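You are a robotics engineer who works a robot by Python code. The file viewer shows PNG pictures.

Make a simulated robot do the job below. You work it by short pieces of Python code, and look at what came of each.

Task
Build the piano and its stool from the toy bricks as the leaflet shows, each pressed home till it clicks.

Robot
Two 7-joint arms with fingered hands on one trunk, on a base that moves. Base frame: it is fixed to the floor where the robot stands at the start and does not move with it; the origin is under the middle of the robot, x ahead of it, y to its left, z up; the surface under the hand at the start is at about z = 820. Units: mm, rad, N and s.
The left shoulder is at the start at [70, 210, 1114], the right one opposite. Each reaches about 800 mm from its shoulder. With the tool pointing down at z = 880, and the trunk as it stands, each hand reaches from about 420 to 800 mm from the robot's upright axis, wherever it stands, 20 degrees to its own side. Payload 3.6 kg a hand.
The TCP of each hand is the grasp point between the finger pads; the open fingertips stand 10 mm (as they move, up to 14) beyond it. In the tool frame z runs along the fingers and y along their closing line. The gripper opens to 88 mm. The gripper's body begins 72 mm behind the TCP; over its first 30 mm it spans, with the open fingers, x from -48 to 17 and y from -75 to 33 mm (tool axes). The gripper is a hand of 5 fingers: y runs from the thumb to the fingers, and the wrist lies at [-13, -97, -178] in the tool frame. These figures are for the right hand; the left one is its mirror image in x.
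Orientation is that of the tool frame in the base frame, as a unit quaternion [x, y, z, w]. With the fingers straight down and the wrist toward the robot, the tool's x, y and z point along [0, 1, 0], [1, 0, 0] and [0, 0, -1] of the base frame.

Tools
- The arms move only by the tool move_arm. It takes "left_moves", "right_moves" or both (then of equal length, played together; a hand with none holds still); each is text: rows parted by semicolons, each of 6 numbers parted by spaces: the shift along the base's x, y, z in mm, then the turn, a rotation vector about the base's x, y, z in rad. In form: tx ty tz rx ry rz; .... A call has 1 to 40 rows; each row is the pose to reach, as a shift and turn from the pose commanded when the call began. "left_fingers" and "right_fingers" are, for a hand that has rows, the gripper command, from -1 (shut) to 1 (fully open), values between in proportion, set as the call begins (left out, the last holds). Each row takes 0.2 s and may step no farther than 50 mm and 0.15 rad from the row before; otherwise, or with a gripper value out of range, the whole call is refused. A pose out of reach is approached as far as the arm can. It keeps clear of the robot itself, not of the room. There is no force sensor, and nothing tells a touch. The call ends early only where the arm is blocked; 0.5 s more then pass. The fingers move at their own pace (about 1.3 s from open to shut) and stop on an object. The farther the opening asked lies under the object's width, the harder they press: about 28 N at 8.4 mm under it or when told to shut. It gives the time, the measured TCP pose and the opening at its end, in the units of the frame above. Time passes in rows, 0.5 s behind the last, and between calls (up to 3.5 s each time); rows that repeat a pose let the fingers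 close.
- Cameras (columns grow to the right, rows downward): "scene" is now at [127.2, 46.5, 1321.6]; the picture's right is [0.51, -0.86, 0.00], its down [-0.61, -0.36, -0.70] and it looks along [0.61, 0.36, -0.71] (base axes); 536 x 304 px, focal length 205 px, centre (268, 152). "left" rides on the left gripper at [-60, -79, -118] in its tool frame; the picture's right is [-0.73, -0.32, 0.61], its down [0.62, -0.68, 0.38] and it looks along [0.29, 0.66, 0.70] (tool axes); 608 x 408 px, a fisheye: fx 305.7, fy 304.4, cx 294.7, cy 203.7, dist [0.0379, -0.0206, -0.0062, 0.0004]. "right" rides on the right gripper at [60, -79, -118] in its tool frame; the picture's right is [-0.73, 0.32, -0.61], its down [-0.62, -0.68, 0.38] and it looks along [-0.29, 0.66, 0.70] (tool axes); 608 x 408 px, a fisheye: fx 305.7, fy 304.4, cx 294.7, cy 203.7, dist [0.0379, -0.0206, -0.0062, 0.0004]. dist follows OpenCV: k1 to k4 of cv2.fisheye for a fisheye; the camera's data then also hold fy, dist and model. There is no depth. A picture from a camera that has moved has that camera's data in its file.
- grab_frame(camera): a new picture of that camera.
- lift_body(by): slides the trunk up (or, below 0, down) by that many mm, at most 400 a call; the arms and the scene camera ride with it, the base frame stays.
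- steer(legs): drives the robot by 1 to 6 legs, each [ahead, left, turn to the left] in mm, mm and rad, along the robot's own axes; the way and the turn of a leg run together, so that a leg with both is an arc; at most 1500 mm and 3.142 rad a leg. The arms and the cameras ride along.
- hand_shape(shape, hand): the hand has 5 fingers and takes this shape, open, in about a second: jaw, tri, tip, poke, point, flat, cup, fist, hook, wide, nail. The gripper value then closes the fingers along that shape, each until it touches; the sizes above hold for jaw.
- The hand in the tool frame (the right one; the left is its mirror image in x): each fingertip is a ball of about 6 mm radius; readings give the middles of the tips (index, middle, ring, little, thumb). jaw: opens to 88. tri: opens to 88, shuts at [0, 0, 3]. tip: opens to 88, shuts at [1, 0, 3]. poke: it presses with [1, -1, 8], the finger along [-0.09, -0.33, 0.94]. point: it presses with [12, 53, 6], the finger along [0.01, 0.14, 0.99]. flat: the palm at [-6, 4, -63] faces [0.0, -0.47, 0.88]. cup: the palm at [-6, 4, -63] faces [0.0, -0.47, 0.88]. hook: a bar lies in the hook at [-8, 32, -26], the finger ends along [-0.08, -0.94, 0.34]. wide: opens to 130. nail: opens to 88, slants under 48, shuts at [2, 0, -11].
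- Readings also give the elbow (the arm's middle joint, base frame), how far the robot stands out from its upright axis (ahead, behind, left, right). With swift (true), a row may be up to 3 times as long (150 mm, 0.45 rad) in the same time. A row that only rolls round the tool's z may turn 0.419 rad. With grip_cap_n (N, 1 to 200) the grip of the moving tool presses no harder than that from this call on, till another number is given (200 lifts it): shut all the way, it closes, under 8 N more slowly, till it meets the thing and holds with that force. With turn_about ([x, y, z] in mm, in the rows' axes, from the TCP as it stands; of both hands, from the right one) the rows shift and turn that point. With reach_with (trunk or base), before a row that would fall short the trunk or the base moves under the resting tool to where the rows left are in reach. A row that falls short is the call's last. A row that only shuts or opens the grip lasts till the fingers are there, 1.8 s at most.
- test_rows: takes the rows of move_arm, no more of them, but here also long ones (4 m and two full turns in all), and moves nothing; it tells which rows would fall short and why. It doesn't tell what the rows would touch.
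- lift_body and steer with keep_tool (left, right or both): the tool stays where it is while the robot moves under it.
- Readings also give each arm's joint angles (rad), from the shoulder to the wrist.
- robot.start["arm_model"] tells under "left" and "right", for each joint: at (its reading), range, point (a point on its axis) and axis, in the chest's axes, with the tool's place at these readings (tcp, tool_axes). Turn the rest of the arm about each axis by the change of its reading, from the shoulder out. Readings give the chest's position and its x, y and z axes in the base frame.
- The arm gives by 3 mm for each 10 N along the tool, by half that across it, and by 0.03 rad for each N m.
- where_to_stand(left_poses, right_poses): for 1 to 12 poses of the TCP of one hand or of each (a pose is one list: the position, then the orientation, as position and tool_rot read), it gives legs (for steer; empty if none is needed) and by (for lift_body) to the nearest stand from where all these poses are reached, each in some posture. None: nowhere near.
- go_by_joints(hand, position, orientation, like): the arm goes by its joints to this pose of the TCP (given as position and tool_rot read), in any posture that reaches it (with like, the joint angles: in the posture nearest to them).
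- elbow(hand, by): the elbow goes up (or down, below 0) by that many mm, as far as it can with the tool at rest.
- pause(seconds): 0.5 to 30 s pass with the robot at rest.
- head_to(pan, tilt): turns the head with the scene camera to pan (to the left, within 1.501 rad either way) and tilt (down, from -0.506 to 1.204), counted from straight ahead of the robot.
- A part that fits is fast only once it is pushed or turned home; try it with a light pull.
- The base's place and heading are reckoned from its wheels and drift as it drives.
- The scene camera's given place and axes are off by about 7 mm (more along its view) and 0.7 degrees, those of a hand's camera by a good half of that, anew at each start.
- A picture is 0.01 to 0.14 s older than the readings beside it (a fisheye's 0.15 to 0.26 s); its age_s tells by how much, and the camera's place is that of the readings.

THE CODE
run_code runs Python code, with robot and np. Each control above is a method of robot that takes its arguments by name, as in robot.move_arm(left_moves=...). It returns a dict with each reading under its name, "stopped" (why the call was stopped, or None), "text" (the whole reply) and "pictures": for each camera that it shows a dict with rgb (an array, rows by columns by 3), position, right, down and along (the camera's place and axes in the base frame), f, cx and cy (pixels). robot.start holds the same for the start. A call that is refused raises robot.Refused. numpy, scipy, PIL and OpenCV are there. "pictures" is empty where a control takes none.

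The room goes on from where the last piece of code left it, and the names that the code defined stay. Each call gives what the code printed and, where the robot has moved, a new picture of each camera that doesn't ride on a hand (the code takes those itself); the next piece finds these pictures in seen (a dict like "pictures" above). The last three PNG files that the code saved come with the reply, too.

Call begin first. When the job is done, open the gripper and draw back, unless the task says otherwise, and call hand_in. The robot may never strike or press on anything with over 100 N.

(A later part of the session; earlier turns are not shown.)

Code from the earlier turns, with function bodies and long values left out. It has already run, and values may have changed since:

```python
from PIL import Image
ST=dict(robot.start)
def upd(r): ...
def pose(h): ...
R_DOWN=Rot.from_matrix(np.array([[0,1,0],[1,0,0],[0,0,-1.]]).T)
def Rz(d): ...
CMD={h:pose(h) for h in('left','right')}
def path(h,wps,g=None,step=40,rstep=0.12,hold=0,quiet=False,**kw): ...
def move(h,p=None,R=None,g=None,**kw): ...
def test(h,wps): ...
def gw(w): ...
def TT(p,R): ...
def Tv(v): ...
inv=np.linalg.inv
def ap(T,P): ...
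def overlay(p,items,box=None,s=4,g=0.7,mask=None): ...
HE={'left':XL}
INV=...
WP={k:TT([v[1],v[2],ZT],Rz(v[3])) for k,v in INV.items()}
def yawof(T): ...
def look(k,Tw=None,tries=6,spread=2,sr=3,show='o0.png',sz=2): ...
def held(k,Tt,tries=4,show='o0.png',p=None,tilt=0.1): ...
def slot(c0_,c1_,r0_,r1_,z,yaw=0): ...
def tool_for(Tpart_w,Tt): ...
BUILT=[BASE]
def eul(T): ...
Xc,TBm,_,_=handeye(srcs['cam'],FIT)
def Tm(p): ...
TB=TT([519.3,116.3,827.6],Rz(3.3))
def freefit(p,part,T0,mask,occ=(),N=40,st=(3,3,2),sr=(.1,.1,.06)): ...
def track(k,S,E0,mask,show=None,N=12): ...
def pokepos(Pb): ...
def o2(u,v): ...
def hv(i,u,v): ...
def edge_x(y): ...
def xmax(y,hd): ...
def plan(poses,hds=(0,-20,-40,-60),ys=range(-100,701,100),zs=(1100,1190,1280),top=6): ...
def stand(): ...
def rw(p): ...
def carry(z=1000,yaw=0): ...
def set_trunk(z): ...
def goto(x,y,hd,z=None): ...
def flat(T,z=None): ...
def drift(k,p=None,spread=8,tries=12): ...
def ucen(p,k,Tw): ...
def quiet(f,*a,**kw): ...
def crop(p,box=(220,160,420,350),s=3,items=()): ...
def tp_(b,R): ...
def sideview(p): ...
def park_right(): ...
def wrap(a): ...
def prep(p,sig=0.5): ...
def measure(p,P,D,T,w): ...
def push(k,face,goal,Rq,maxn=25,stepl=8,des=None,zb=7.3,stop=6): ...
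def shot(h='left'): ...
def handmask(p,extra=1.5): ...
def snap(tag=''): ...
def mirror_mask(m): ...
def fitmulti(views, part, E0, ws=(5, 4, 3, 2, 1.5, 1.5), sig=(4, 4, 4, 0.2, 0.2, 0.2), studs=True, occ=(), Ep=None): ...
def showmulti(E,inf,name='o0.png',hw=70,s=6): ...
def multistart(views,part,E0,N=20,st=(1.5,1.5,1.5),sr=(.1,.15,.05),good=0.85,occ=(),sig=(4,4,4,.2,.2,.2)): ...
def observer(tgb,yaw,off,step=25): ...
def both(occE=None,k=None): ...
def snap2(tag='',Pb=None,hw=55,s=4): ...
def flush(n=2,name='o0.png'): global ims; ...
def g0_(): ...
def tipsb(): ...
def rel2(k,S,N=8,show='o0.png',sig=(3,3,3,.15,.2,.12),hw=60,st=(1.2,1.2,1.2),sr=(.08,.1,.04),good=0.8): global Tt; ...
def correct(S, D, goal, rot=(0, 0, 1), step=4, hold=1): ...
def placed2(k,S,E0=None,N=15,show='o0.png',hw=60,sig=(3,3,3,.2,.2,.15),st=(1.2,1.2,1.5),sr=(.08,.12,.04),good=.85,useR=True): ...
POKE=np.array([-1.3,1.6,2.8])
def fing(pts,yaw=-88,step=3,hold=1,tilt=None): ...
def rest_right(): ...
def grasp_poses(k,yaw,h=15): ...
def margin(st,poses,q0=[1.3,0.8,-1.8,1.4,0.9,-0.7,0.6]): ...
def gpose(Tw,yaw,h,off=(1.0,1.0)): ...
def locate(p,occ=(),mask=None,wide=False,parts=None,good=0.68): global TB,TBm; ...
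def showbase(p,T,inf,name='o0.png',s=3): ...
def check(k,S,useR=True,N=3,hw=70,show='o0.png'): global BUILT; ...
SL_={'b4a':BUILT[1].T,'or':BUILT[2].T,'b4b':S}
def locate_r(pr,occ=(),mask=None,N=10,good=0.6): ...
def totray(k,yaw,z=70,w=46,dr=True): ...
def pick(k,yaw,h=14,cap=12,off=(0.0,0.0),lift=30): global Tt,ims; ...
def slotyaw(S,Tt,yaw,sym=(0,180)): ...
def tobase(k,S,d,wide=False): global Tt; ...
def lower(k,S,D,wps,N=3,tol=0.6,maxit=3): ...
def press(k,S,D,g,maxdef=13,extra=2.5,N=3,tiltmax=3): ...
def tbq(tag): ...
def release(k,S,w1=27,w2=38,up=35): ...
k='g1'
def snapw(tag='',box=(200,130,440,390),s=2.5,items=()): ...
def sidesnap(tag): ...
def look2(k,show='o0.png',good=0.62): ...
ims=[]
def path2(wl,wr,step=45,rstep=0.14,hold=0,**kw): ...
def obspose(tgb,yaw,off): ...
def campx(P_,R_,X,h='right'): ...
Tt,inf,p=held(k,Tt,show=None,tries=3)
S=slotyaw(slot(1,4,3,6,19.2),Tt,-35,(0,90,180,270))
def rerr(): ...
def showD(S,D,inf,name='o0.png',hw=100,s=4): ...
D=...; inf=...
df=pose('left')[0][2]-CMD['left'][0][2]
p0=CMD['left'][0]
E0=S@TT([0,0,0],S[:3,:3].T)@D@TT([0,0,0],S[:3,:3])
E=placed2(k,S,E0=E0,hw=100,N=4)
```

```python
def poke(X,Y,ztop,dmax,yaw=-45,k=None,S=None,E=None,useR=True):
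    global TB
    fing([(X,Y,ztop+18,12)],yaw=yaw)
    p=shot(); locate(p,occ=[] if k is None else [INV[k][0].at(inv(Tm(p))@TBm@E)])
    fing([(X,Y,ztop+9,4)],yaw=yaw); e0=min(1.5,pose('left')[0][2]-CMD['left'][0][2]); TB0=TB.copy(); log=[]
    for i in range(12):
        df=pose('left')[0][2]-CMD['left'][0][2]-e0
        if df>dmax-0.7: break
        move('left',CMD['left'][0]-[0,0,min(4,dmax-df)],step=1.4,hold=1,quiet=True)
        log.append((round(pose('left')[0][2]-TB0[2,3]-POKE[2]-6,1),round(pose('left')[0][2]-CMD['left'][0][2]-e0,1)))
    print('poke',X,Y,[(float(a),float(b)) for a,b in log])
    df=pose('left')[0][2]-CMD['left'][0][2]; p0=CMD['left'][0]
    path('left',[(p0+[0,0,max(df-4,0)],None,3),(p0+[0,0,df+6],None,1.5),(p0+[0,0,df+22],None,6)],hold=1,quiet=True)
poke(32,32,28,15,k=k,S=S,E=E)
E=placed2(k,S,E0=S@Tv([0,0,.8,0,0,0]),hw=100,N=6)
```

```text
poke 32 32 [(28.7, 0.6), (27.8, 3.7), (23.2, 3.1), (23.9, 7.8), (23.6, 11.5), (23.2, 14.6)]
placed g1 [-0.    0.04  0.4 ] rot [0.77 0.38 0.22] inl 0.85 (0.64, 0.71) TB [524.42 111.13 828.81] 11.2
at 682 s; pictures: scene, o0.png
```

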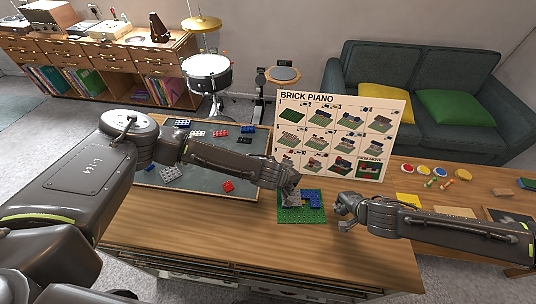

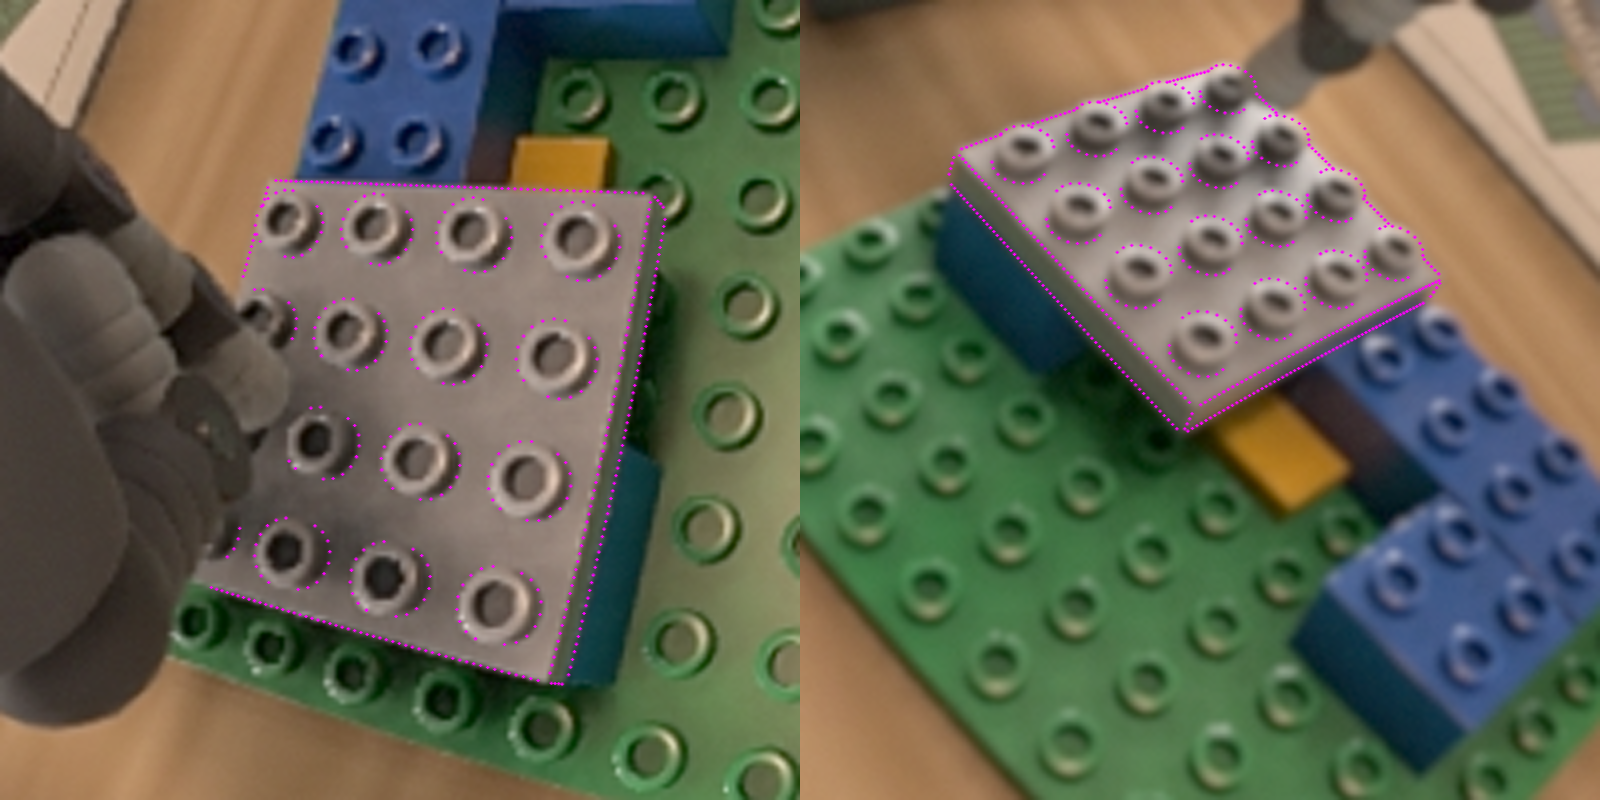

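```python
poke(16,48,26,14,k=k,S=S,E=E)
E=placed2(k,S,E0=S,hw=100,N=6)
```

```text
poke 16 48 [(26.6, 0.7), (25.9, 4.0), (25.3, 7.4), (23.8, 9.9), (23.7, 13.8)]
placed g1 [ 0.27  0.04 -0.06] rot [0.22 0.06 0.05] inl 0.86 (0.68, 0.7) TB [530.43 109.69 827.88] 10.5
at 694 s; pictures: scene, o0.png
```

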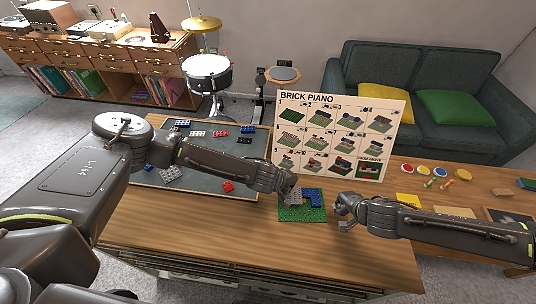

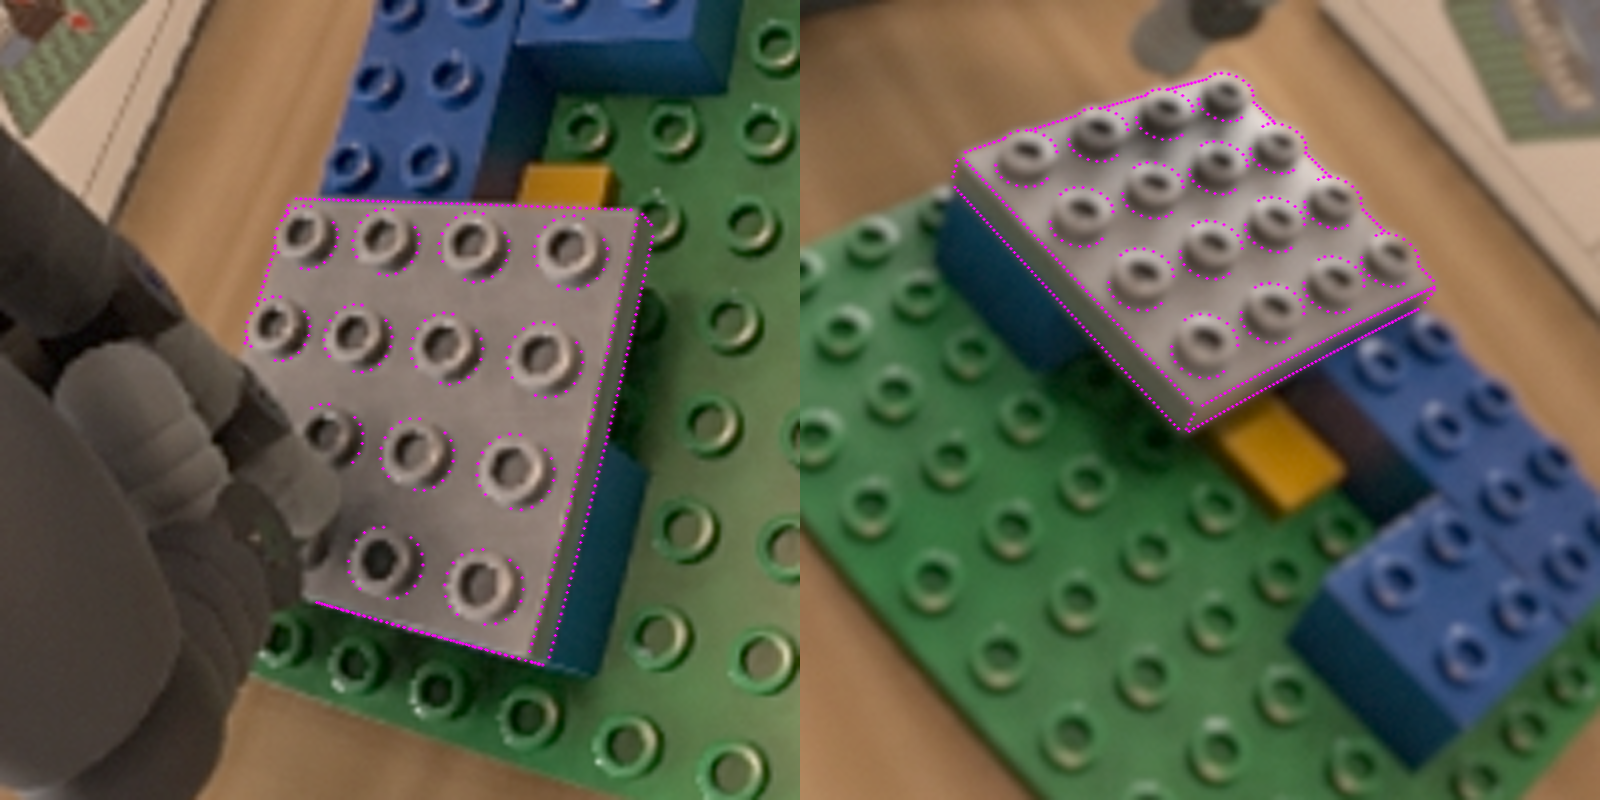

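```python
BUILT.append(INV[k][0].at(S)); SL_[k]=S
def shape(s,w=None):
    if ST['left_shape']!=s: upd(robot.hand_shape(shape=s,hand='left')); upd(robot.pause(seconds=0.6))
    if w is not None: move('left',g=gw(w),hold=3,quiet=True,grip_cap_n=12)
move('left',CMD['left'][0]+[0,0,50],step=20,quiet=True); shape('nail',32)
k='g2'
print([(round(yawof(WP[k])+a),margin((52,149,0,1260),grasp_poses(k,yawof(WP[k])+a,3)[:1])[0]) for a in(-45,45,135)])
c=WP[k][:3,3]; R_=Rz(yawof(WP[k])+45)*R_DOWN
path('left',[([520,330,960],R_,40),([c[0],c[1],940],R_,40),([c[0],c[1],885],R_,20)],hold=1,quiet=True)
Tw=look2(k)
```

```text
[(-85, -19), (5, np.float64(1.02)), (95, np.float64(0.09))]
g2 [545.58 600.6  827.83] rot [  0.07  -0.02 -40.06] 0.89
at 703 s; pictures: scene, o0.png
```

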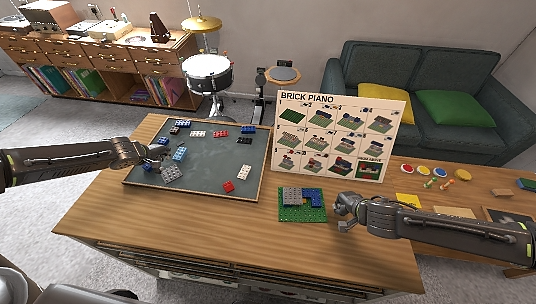

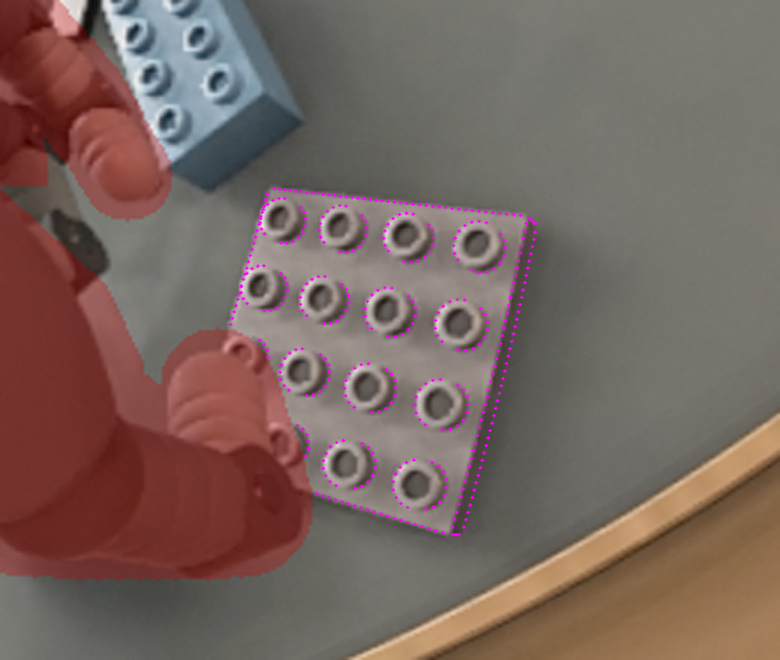

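```python
def pickstud(k,rel=45,cap=5,offp=(0,0),off=(-0.8,1.2),lift=16,top=6.4):
    global Tt,ims
    Tw=WP[k]; O=Tv([offp[0],offp[1],0,0,0,0])
    P_,R_=gpose(Tw@O,yawof(Tw)+rel,top+16,off); move('left',P_,R_,step=12,hold=1,quiet=True)
    Tw,inf,p=look(k,show=None,tries=3)
    P_,R_=gpose(Tw@O,yawof(Tw)+rel,top+3.5,off); move('left',P_,R_,step=5,hold=1,quiet=True)
    Tw,inf,p=look(k,show=None,tries=3); WP[k]=Tw
    if inf['inl']<0.5: print('poor fit'); return False
    Tt=inv(TT(*CMD['left']))@Tw@O; d=np.array([Tt[0,3]-off[0]-0.4,Tt[1,3]-off[1]-0.6,0]); print('in tool',Tt[:3,3])
    if np.linalg.norm(d)<0.8: d*=0
    ims=[]; move('left',CMD['left'][0]+R_.apply(d)-[0,0,Tt[2,3]-top+0.8],step=3,hold=1,quiet=True)
    for i in range(5):
        move('left',CMD['left'][0]-[0,0,1.2],hold=1,quiet=True); df=pose('left')[0][2]-CMD['left'][0][2]; print(round(CMD['left'][0][2],1),round(df,1),end='; ')
        if df>2.6: break
    Tw,inf,p=look(k,tries=2,show=None); Tt=inv(TT(*CMD['left']))@Tw; print((Tt@O)[:3,3]); snapw('down')
    move('left',g=-1,hold=1,grip_cap_n=cap,quiet=True); snapw('shut')
    move('left',CMD['left'][0]+[0,0,lift],step=8,hold=1,quiet=True); p=snapw('lift')
    Tt,inf,p=held(k,Tt,show=None,tries=3,p=p); flush(3)
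    return inf['inl']>0.6 and Tt[2,3]<top+1
Pr,Rr=obspose([16,-32,25],18,[-115,-125,135]); print(Pr,test('right',[(Pr,Rr)]).split('\n')[0]); move('right',Pr,Rr,step=25,quiet=True)
ok=pickstud(k); print(ok)
```

```text
[530.75 -76.55 869.77] every row is in reach
g2 [546.92 602.04 827.19] rot [  0.08   0.01 -40.06] 347 0.87 0.23 [0.09 0.23 0.33]
g2 [546.9  602.18 826.98] rot [ -0.03   0.08 -40.07] 316 0.82 0.24 [0.1  0.24 0.32]
in tool [-0.66  1.19 10.92]
831.4 -0.1; 830.2 1.5; 829.0 2.7; g2 [546.74 602.96 826.5 ] rot [ -0.11   0.11 -40.08] 268 0.78 0.25 [0.13 0.28 0.38]
[0.13 1.1  2.49]
down 709.9 w 32.8 [[-1.0, 22.1, -12.0], [7.1, -2.5, -38.3], [-1.3, -21.8, -12.2]] z 831.7 cmd 829.0
shut 711.2 w 26.4 [[-1.6, 19.2, -10.8], [6.9, -3.5, -45.0], [-1.4, -21.1, -10.9]] z 831.9 cmd 829.0
lift 712.2 w 25.6 [[-1.6, 19.2, -10.8], [6.9, -1.8, -47.9], [-2.0, -21.1, -10.6]] z 844.7 cmd 845.0
held [0.54 1.01 3.77] rot [-178.98   -2.18  134.02] 280 0.87 0.22 [0.13 0.26 0.36 0.33 0.42 0.2 ] 25.6
True
at 712 s; pictures: scene, o0.png
```

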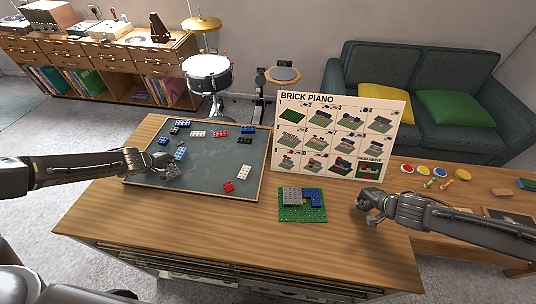

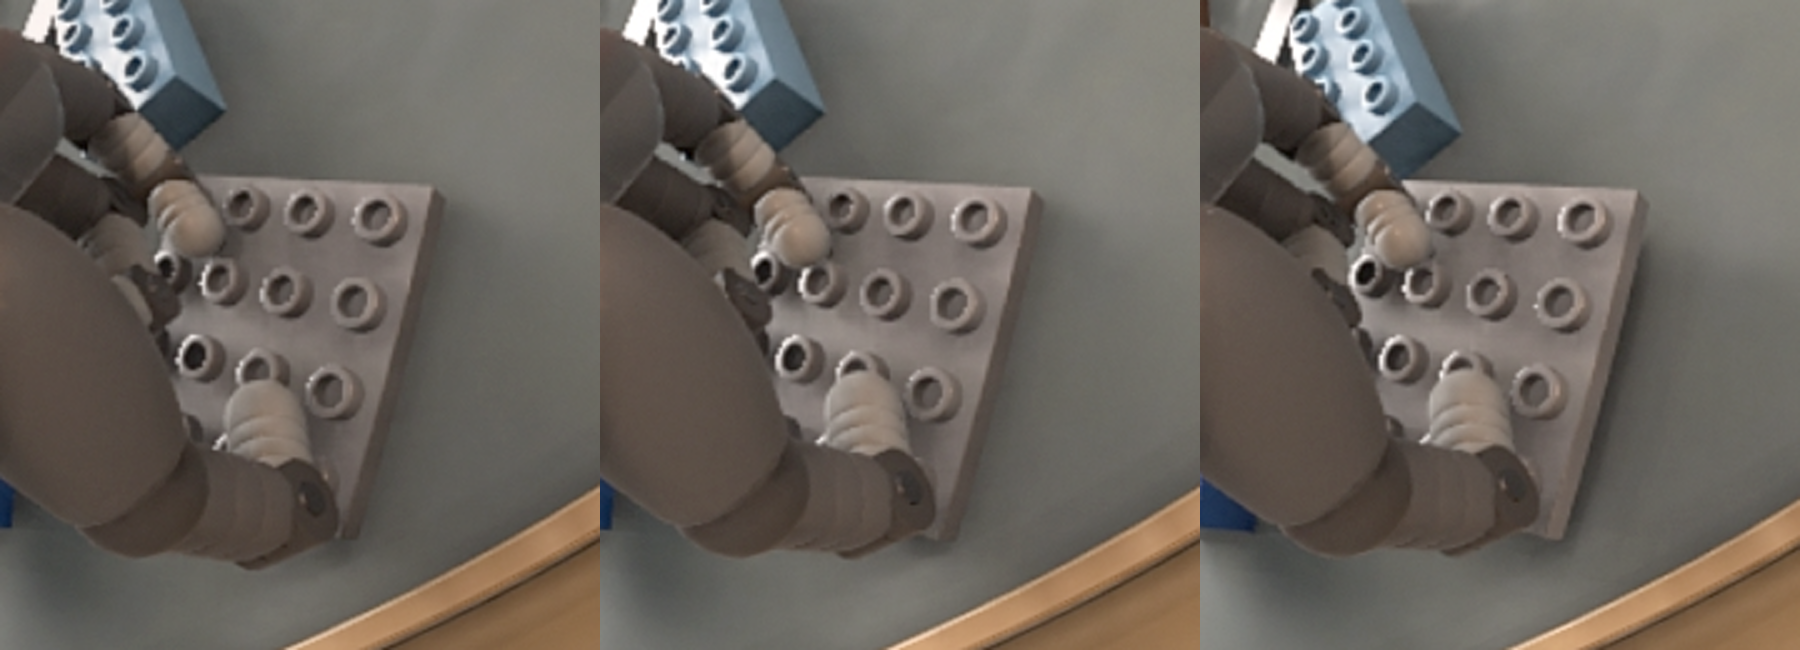

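```python
def carryplate(k,S,d):
    P_,R_=tool_for(TB@TT(d,np.eye(3))@S,Tt); R_=Rz(yawof(TT([0,0,0],R_*R_DOWN.inv())))*R_DOWN
    t=test('left',[(P_,R_),(P_-[0,0,35],R_)]).split('\n')[0]
    if 'every' not in t: print(t); return False
    p0,R0=CMD['left']; zt=max(P_[2]+15,885)
    path('left',[([p0[0],p0[1],zt],R0,20),([P_[0],P_[1],zt],R_,42),(P_,R_,15)],hold=1,quiet=True); return True
def lower2(k,S,D,wps,N=3,tol=0.6,maxit=3,rg=(.6,.6,.7)):
    for j,g in enumerate(wps):
        g=np.array(g,float)
        for it in range(maxit if j==len(wps)-1 else 1):
            correct(S,D,g,rot=rg,step=6 if g[2]>9 else 2.5)
            D,inf=rel2(k,S,show=None,N=N)
            if inf['inl']<0.45: print('poor'); return D,inf
            if np.abs((D[:3,3]-g)[:2]).max()<tol and abs(eul(D)[2])<0.8: break
    return D,inf
S=slotyaw(slot(5,8,3,6,19.2),Tt,-35,(0,90,180,270))
carryplate(k,S,[0,-3,26])
Tb,infb=locate(shot(),occ=[INV[k][0].at(inv(HE['left'])@Tt)],wide=True); print(infb['inl'])
D,inf=rel2(k,S,show=None,N=4)
if infb['inl']>0.55 and inf['inl']>0.55: D,inf=lower2(k,S,D,[(0,-2,13),(0,-1.6,8),(0,-1.2,5.5)])
showD(S,D,inf)
```

```text
0.5880558042306687
rel [ 1.88  0.47 26.72] rot [11.42  0.7   0.78] | in hand [ 3.66 -0.53  5.07] | inl 0.19 (0.59 0.64) w 0.2 TB [529.38 109.35 825.98] t 717.3
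at 717 s; pictures: scene, o0.png
```

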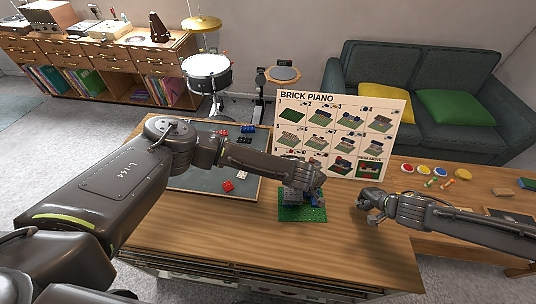

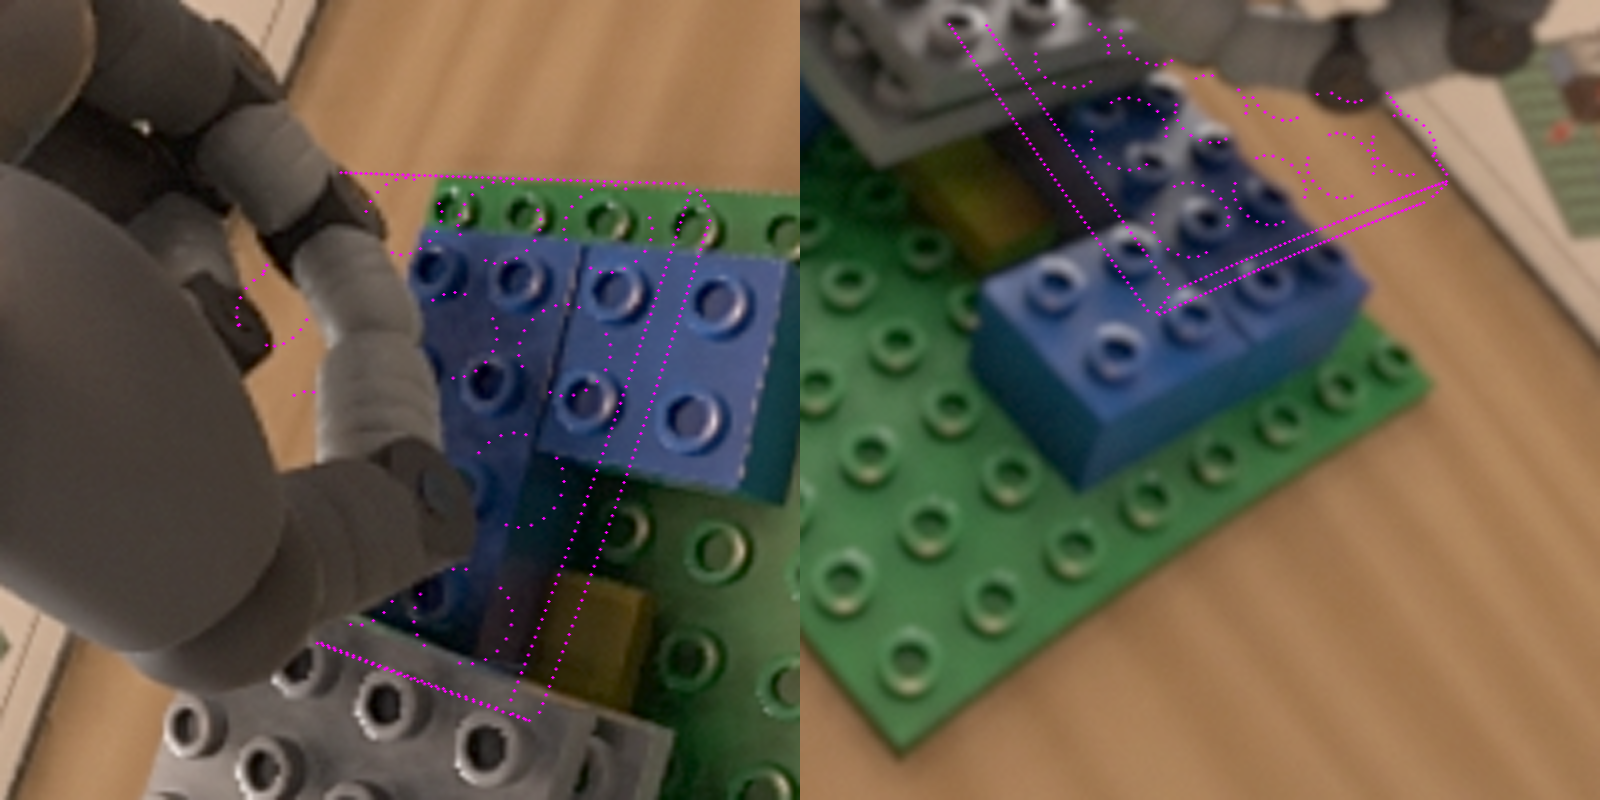

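```python
R_=CMD['left'][1]
move('left',CMD['left'][0]+[0,0,25],step=12,quiet=True)
move('left',ap(TB,[30,45,85]),g=gw(32),step=20,hold=2,quiet=True)
p=shot(); pr=shot('right')
Image.fromarray(np.hstack([overlay(p,[],(170,120,470,408),3),overlay(pr,[],(0,0,300,288),3)])).save('o0.png')
```

```text
at 720 s; pictures: scene, o0.png
```

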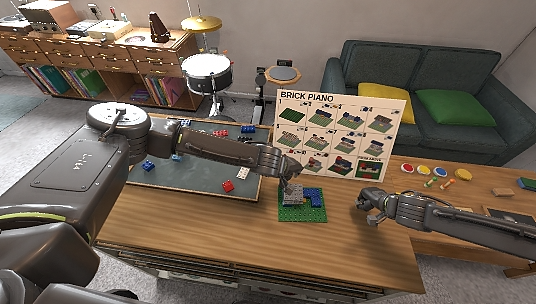

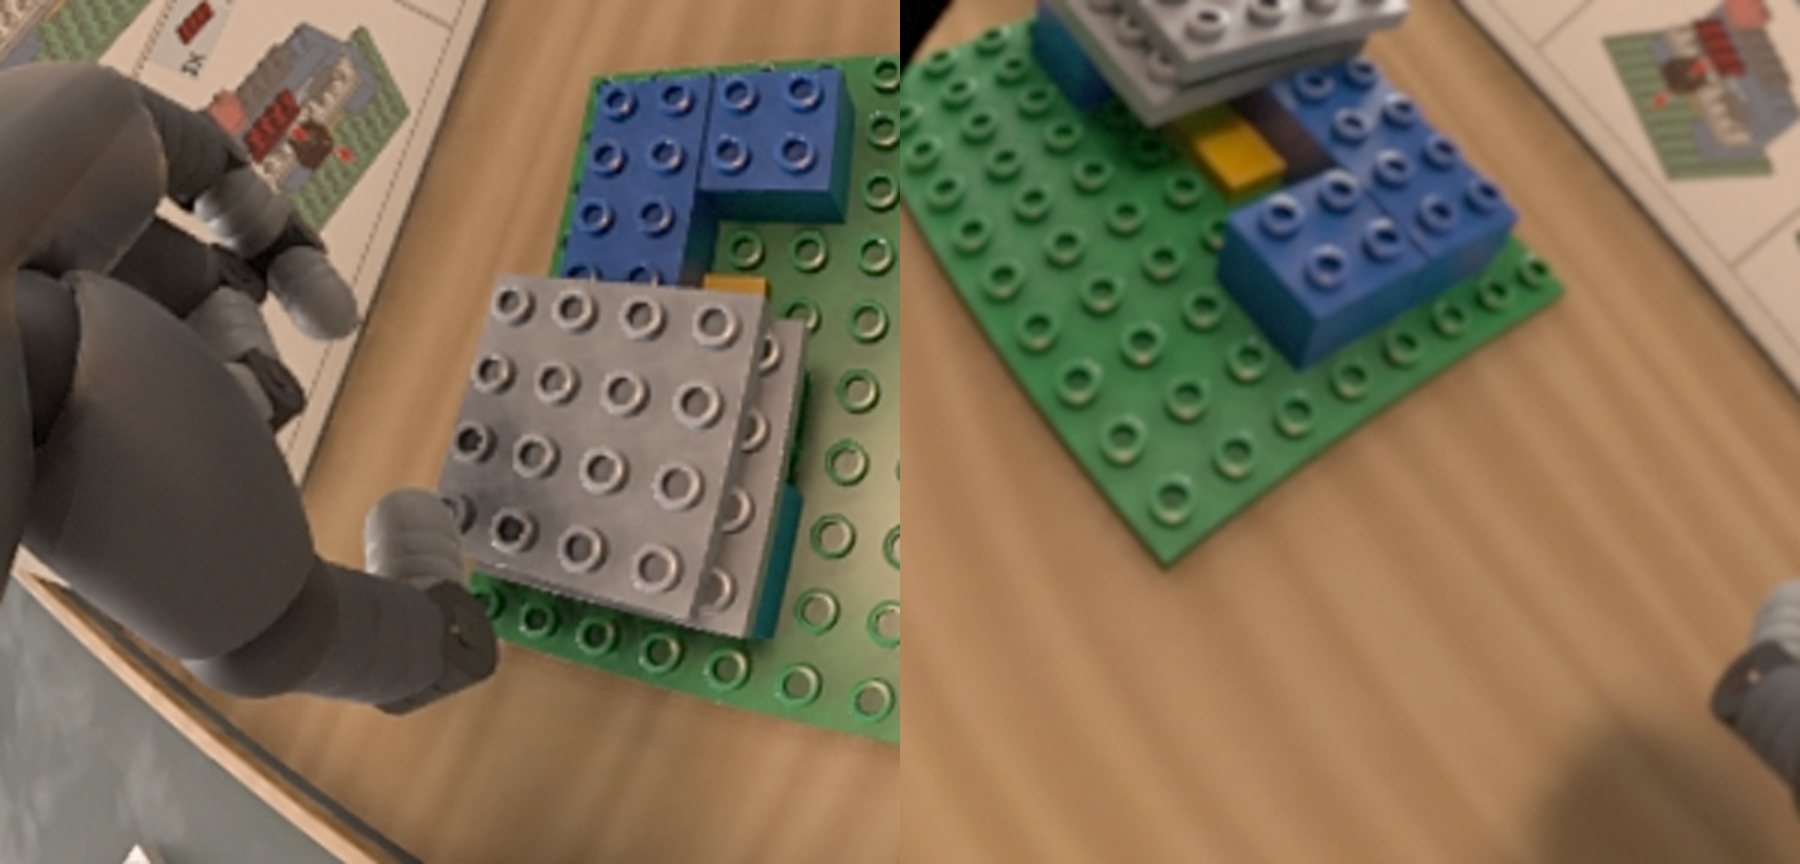

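```python
Pr,Rr=obspose([20,5,35],20,[-115,-135,140]); print(Pr,campx(Pr,Rr,ap(TB,[27,32,35])),campx(Pr,Rr,ap(TB,[16,-32,25]))); move('right',Pr,Rr,step=25,quiet=True)
move('left',ap(TB,[27,31,62]),step=12,hold=1,quiet=True)
S0=slot(1,4,3,6,30.1)@Tv([11,-1,0,0,0,0]); S0=slotyaw(S0,Tt,-35,(0,90,180,270))
E=placed2(k,S0,E0=S0,hw=100,N=12,st=(2.5,2.5,.5),sr=(.01,.01,.04))
```

```text
[528.32 -46.4  882.73] [134.34  22.15] [170.22  93.88]
placed g2 [-3.96 -1.3  -0.29] rot [ 0.1   0.12 -1.79] inl 0.81 (0.72, 0.63) TB [530.12 108.71 825.75] 10.5
at 723 s; pictures: scene, o0.png
```

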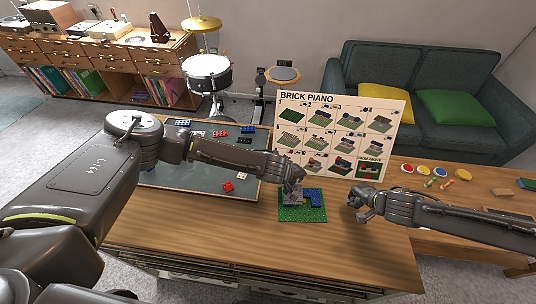

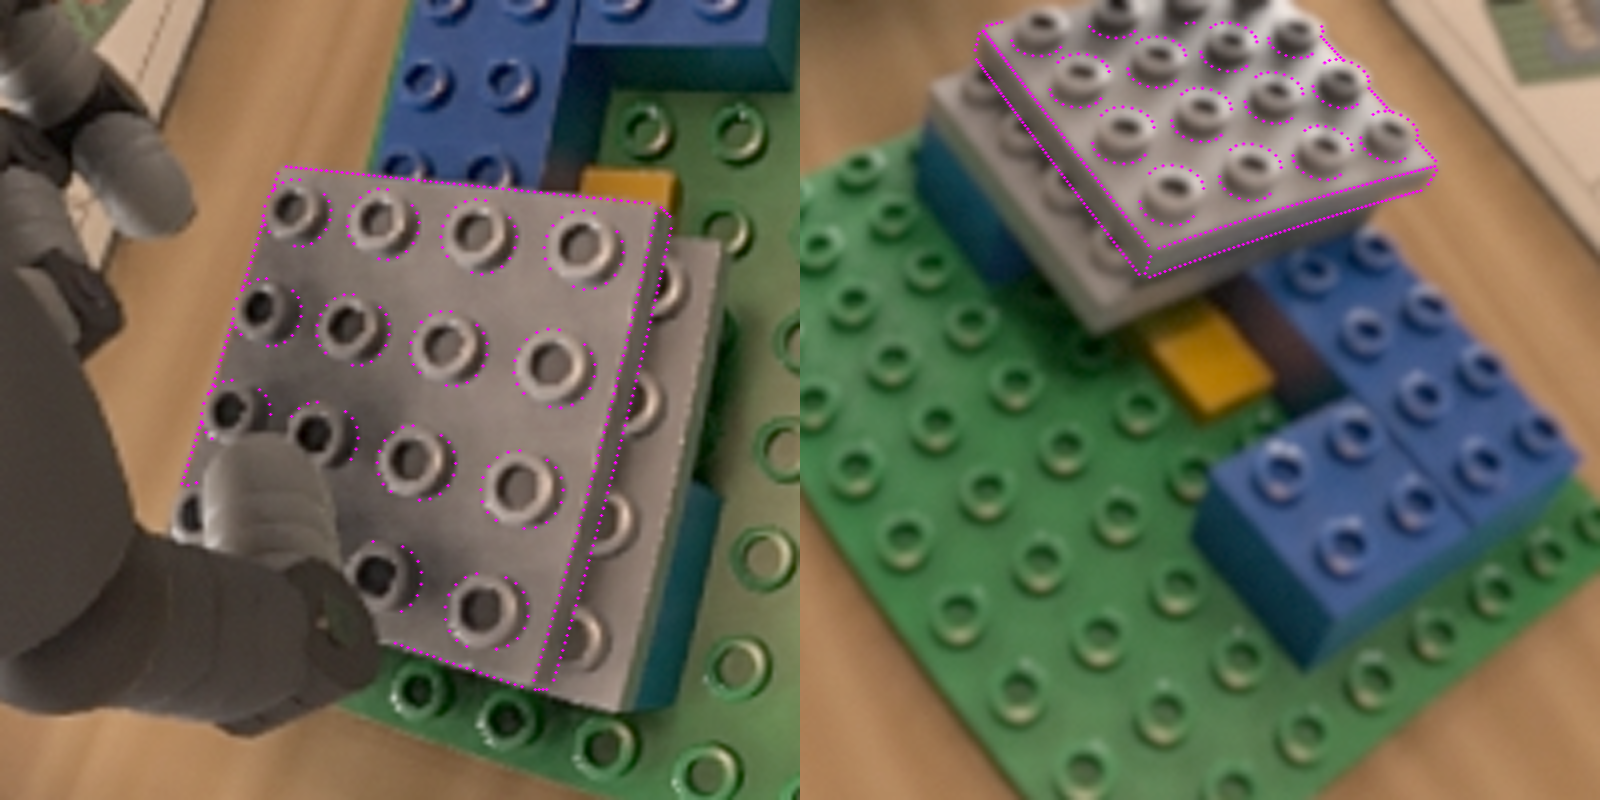

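```python
Sg=E.copy()
Tw=flat(TB@E); yw=yawof(Tw)
Rc=CMD['left'][1]; y0=yawof(TT([0,0,0],Rc*R_DOWN.inv())); yaw=min([yw+45+90*i for i in range(-4,4)],key=lambda a:abs(a-y0)); R_=Rz(yaw)*R_DOWN
def hover(Tw,R_,t): move('left',Tw[:3,3]-R_.apply(t),R_,step=4,hold=1,quiet=True); return inv(TT(*CMD['left']))@Tw
tgt=np.array([-1.6,1.2])
Tt=hover(Tw,R_,[*tgt,11]); D,inf=rel2(k,Sg,show=None,N=3)
for i in range(3):
    d=np.r_[Tt[:2,3]-tgt,Tt[2,3]-5.5]
    if i>0 and np.abs(d[:2]).max()<0.6: break
    move('left',CMD['left'][0]+R_.apply(d),step=3,hold=1,quiet=True); Tt=TT(-d,np.eye(3))@Tt; D,inf=rel2(k,Sg,show=None,N=3)
ims=[]; move('left',CMD['left'][0]-[0,0,Tt[2,3]-3],step=2,hold=1,quiet=True)
for i in range(4):
    move('left',CMD['left'][0]-[0,0,1.2],hold=1,quiet=True); df=pose('left')[0][2]-CMD['left'][0][2]; print(round(df,1),end='; ')
    if df>2.4: break
Tt[2,3]=2.7; D,inf=rel2(k,Sg,show=None,N=3); print(ST['left_fingertips'][0],ST['left_fingertips'][4])
move('left',g=-1,hold=1,grip_cap_n=5,quiet=True)
move('left',CMD['left'][0]+[0,0,10],step=5,hold=1,quiet=True); D,inf=rel2(k,Sg,show=None,N=3); showD(Sg,D,inf)
```

```text
rel [ 0.03  0.11 -0.07] rot [ 0.03 -0.01  0.12] | in hand [-1.54  1.2  11.43] | inl 0.81 (0.69 0.63) w 32.3 TB [530.08 108.79 825.26] t 724.1
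rel [ 0.07  0.02 -0.08] rot [-0.15 -0.15  0.07] | in hand [-1.02  1.98  4.97] | inl 0.78 (0.69 0.64) w 32.3 TB [531.22 108.71 825.85] t 724.9
rel [-2.71  0.13 -0.33] rot [-0.48 -0.5   0.02] | in hand [-3.11  0.02  3.93] | inl 0.44 (0.70 0.62) w 32.3 TB [532.1  108.6  827.68] t 725.4
rel [ 0.01  0.06 -0.05] rot [-0.05 -0.06  0.14] | in hand [-1.26  2.08  4.41] | inl 0.76 (0.69 0.62) w 32.3 TB [530.32 107.93 828.5 ] t 726.0
0.7; 1.8; 2.6; rel [ 0.07  0.13 -0.06] rot [-0.06 -0.28  0.12] | in hand [-0.73  2.48  2.59] | inl 0.75 (0.71 0.62) w 32.3 TB [530.94 108.02 825.3 ] t 728.5
[0.2, 21.6, -11.5] [-1.1, -21.8, -11.6]
rel [0.45 0.19 4.42] rot [-0.87  1.82  0.69] | in hand [0.02 2.24 4.41] | inl 0.35 (0.69 0.63) w 26.2 TB [530.81 108.66 828.99] t 730.8
at 731 s; pictures: scene, o0.png
```

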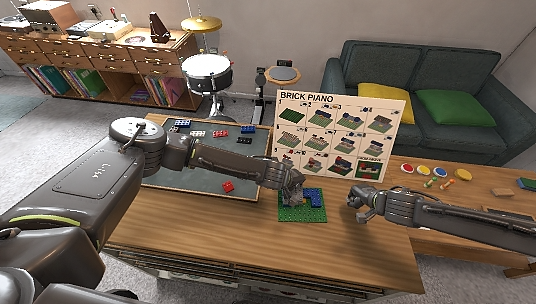

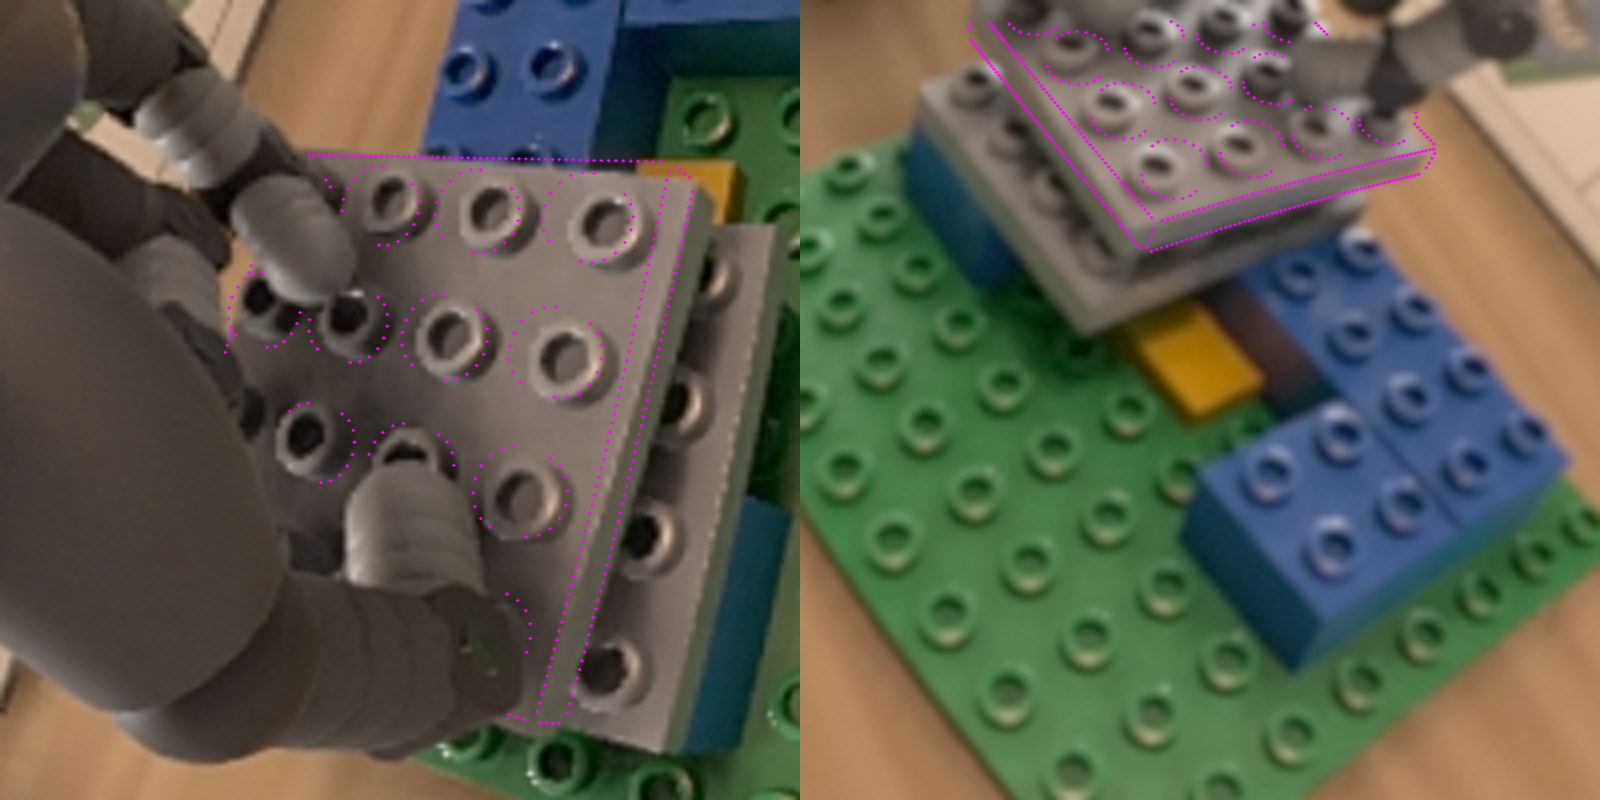

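```python
Tt[:3,3]=[-0.8,1.3,3.4]
D,inf=rel2(k,Sg,show=None,N=12,st=(1,1,1),sr=(.04,.04,.02),good=.72)
S=slotyaw(slot(5,8,3,6,19.2),Tt,-35,(0,90,180,270))
if inf['inl']>0.6:
    P_,R_=tool_for(TB@TT([0,-3,16],np.eye(3))@S,Tt); R_=Rz(yawof(TT([0,0,0],R_*R_DOWN.inv())))*R_DOWN
    path('left',[([P_[0],P_[1],CMD['left'][0][2]],R_,17),(P_+[0,0,-4],R_,5)],hold=1,quiet=True)
    D,inf=rel2(k,S,show=None,N=10,st=(1,1,1),sr=(.05,.05,.02),good=.72)
    if inf['inl']>0.55: D,inf=lower2(k,S,D,[(0,-1.8,8),(0,-1.2,5.5)],N=6)
    showD(S,D,inf)
```

```text
rel [-1.12  0.76  5.62] rot [ 2.3  -0.38 -1.53] | in hand [-0.73  0.74  3.19] | inl 0.81 (0.69 0.64) w 26.2 TB [530.82 108.66 829.  ] t 730.8
rel [-0.34 -2.98 14.08] rot [ 3.07 -0.7   0.13] | in hand [-0.71  0.48  2.91] | inl 0.69 (0.69 0.54) w 26.2 TB [530.78 109.25 827.49] t 732.4
rel [ 0.45 -1.46  9.15] rot [ 2.23 -0.96  0.1 ] | in hand [-0.5   0.73  3.33] | inl 0.69 (0.70 0.53) w 26.2 TB [530.68 108.52 825.6 ] t 733.3
rel [ 0.09 -1.4   5.84] rot [ 1.36 -0.71  0.1 ] | in hand [-0.55  0.6   2.97] | inl 0.71 (0.68 0.53) w 26.2 TB [530.37 108.69 825.58] t 733.9
at 734 s; pictures: scene, o0.png
```

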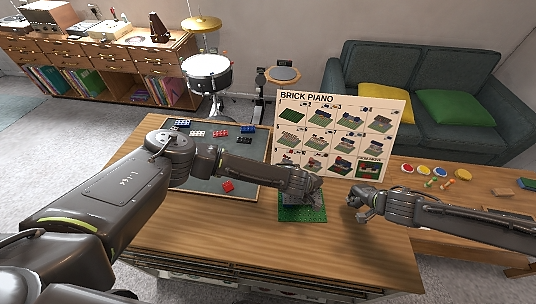

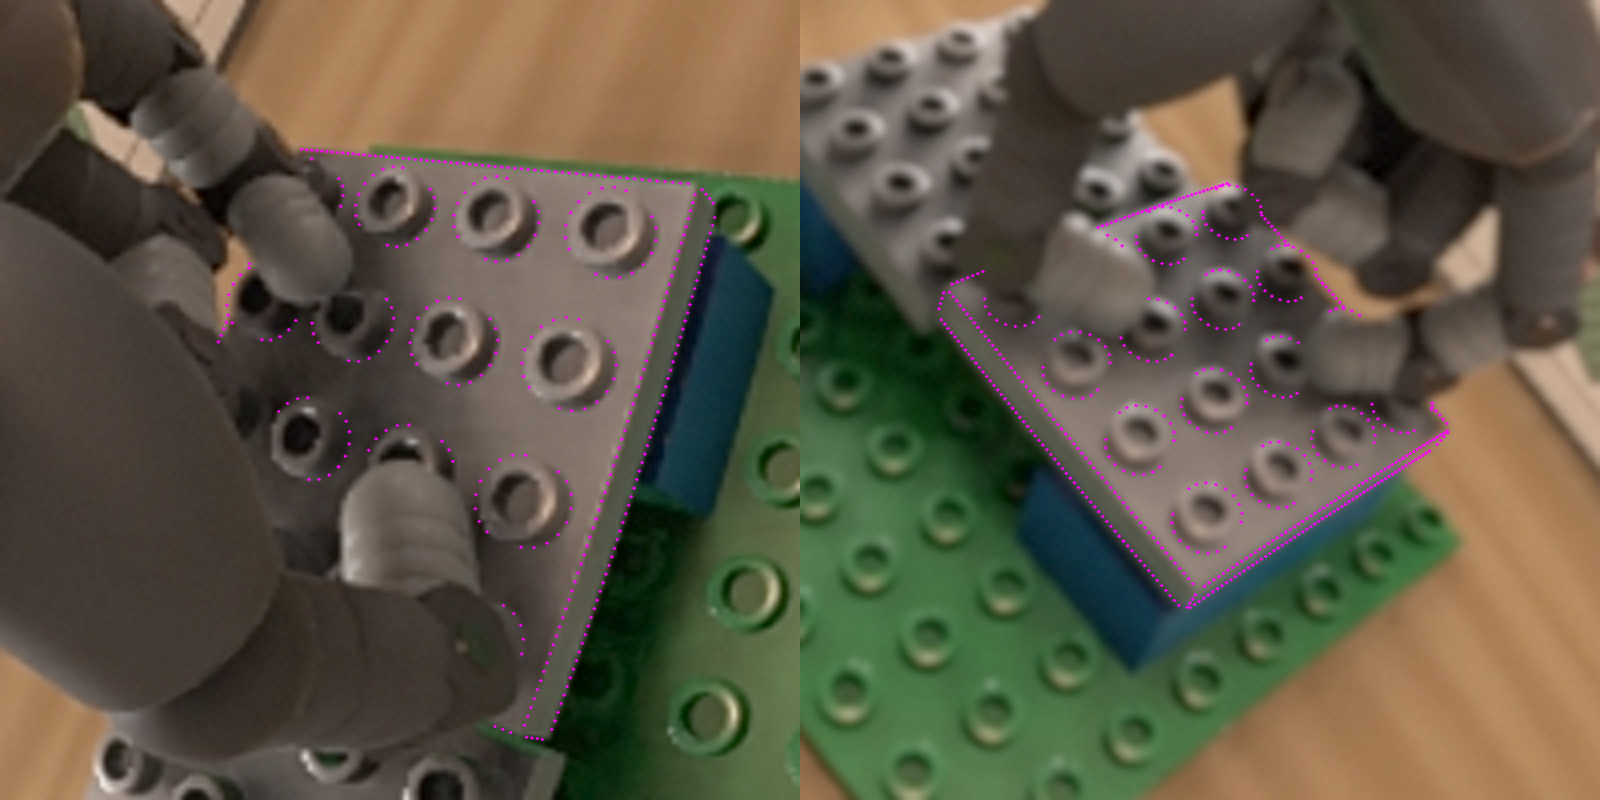

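```python
correct(S,D,(0,-0.9,4.2),rot=(.6,.6,.6),step=2); D,inf=rel2(k,S,show=None,N=4)
correct(S,D,(0,-0.2,3.0),rot=(0,0,.6),step=2); D,inf=rel2(k,S,show=None,N=4)
for i in range(4):
    move('left',CMD['left'][0]-[0,0,2.2],step=1.3,hold=1,quiet=True); D,inf=rel2(k,S,show=None,N=4)
    df=pose('left')[0][2]-CMD['left'][0][2]; print('   defl %.1f'%df)
    if df>5.5 or np.abs(eul(D)[:2]).max()>2: break
showD(S,D,inf)
```

```text
rel [-0.33 -1.13  4.49] rot [ 0.63 -0.66 -0.03] | in hand [-0.42  0.62  2.89] | inl 0.71 (0.69 0.53) w 26.4 TB [530.69 109.2  825.56] t 734.5
rel [-0.41 -0.82  4.46] rot [ 0.74 -0.77  0.14] | in hand [-0.73  0.9   2.58] | inl 0.70 (0.70 0.54) w 26.5 TB [530.95 109.5  824.54] t 735.5
rel [-0.39 -0.75  4.42] rot [ 0.51 -1.    0.37] | in hand [-0.97  0.94  2.37] | inl 0.70 (0.69 0.53) w 27.1 TB [530.8  109.23 822.65] t 736.2
   defl 5.0
rel [-0.4  -0.68  4.47] rot [ 0.35 -1.23  0.41] | in hand [-0.94  1.12  1.93] | inl 0.71 (0.69 0.54) w 27.3 TB [531.05 109.12 820.8 ] t 737.1
   defl 6.9
at 737 s; pictures: scene, o0.png
```

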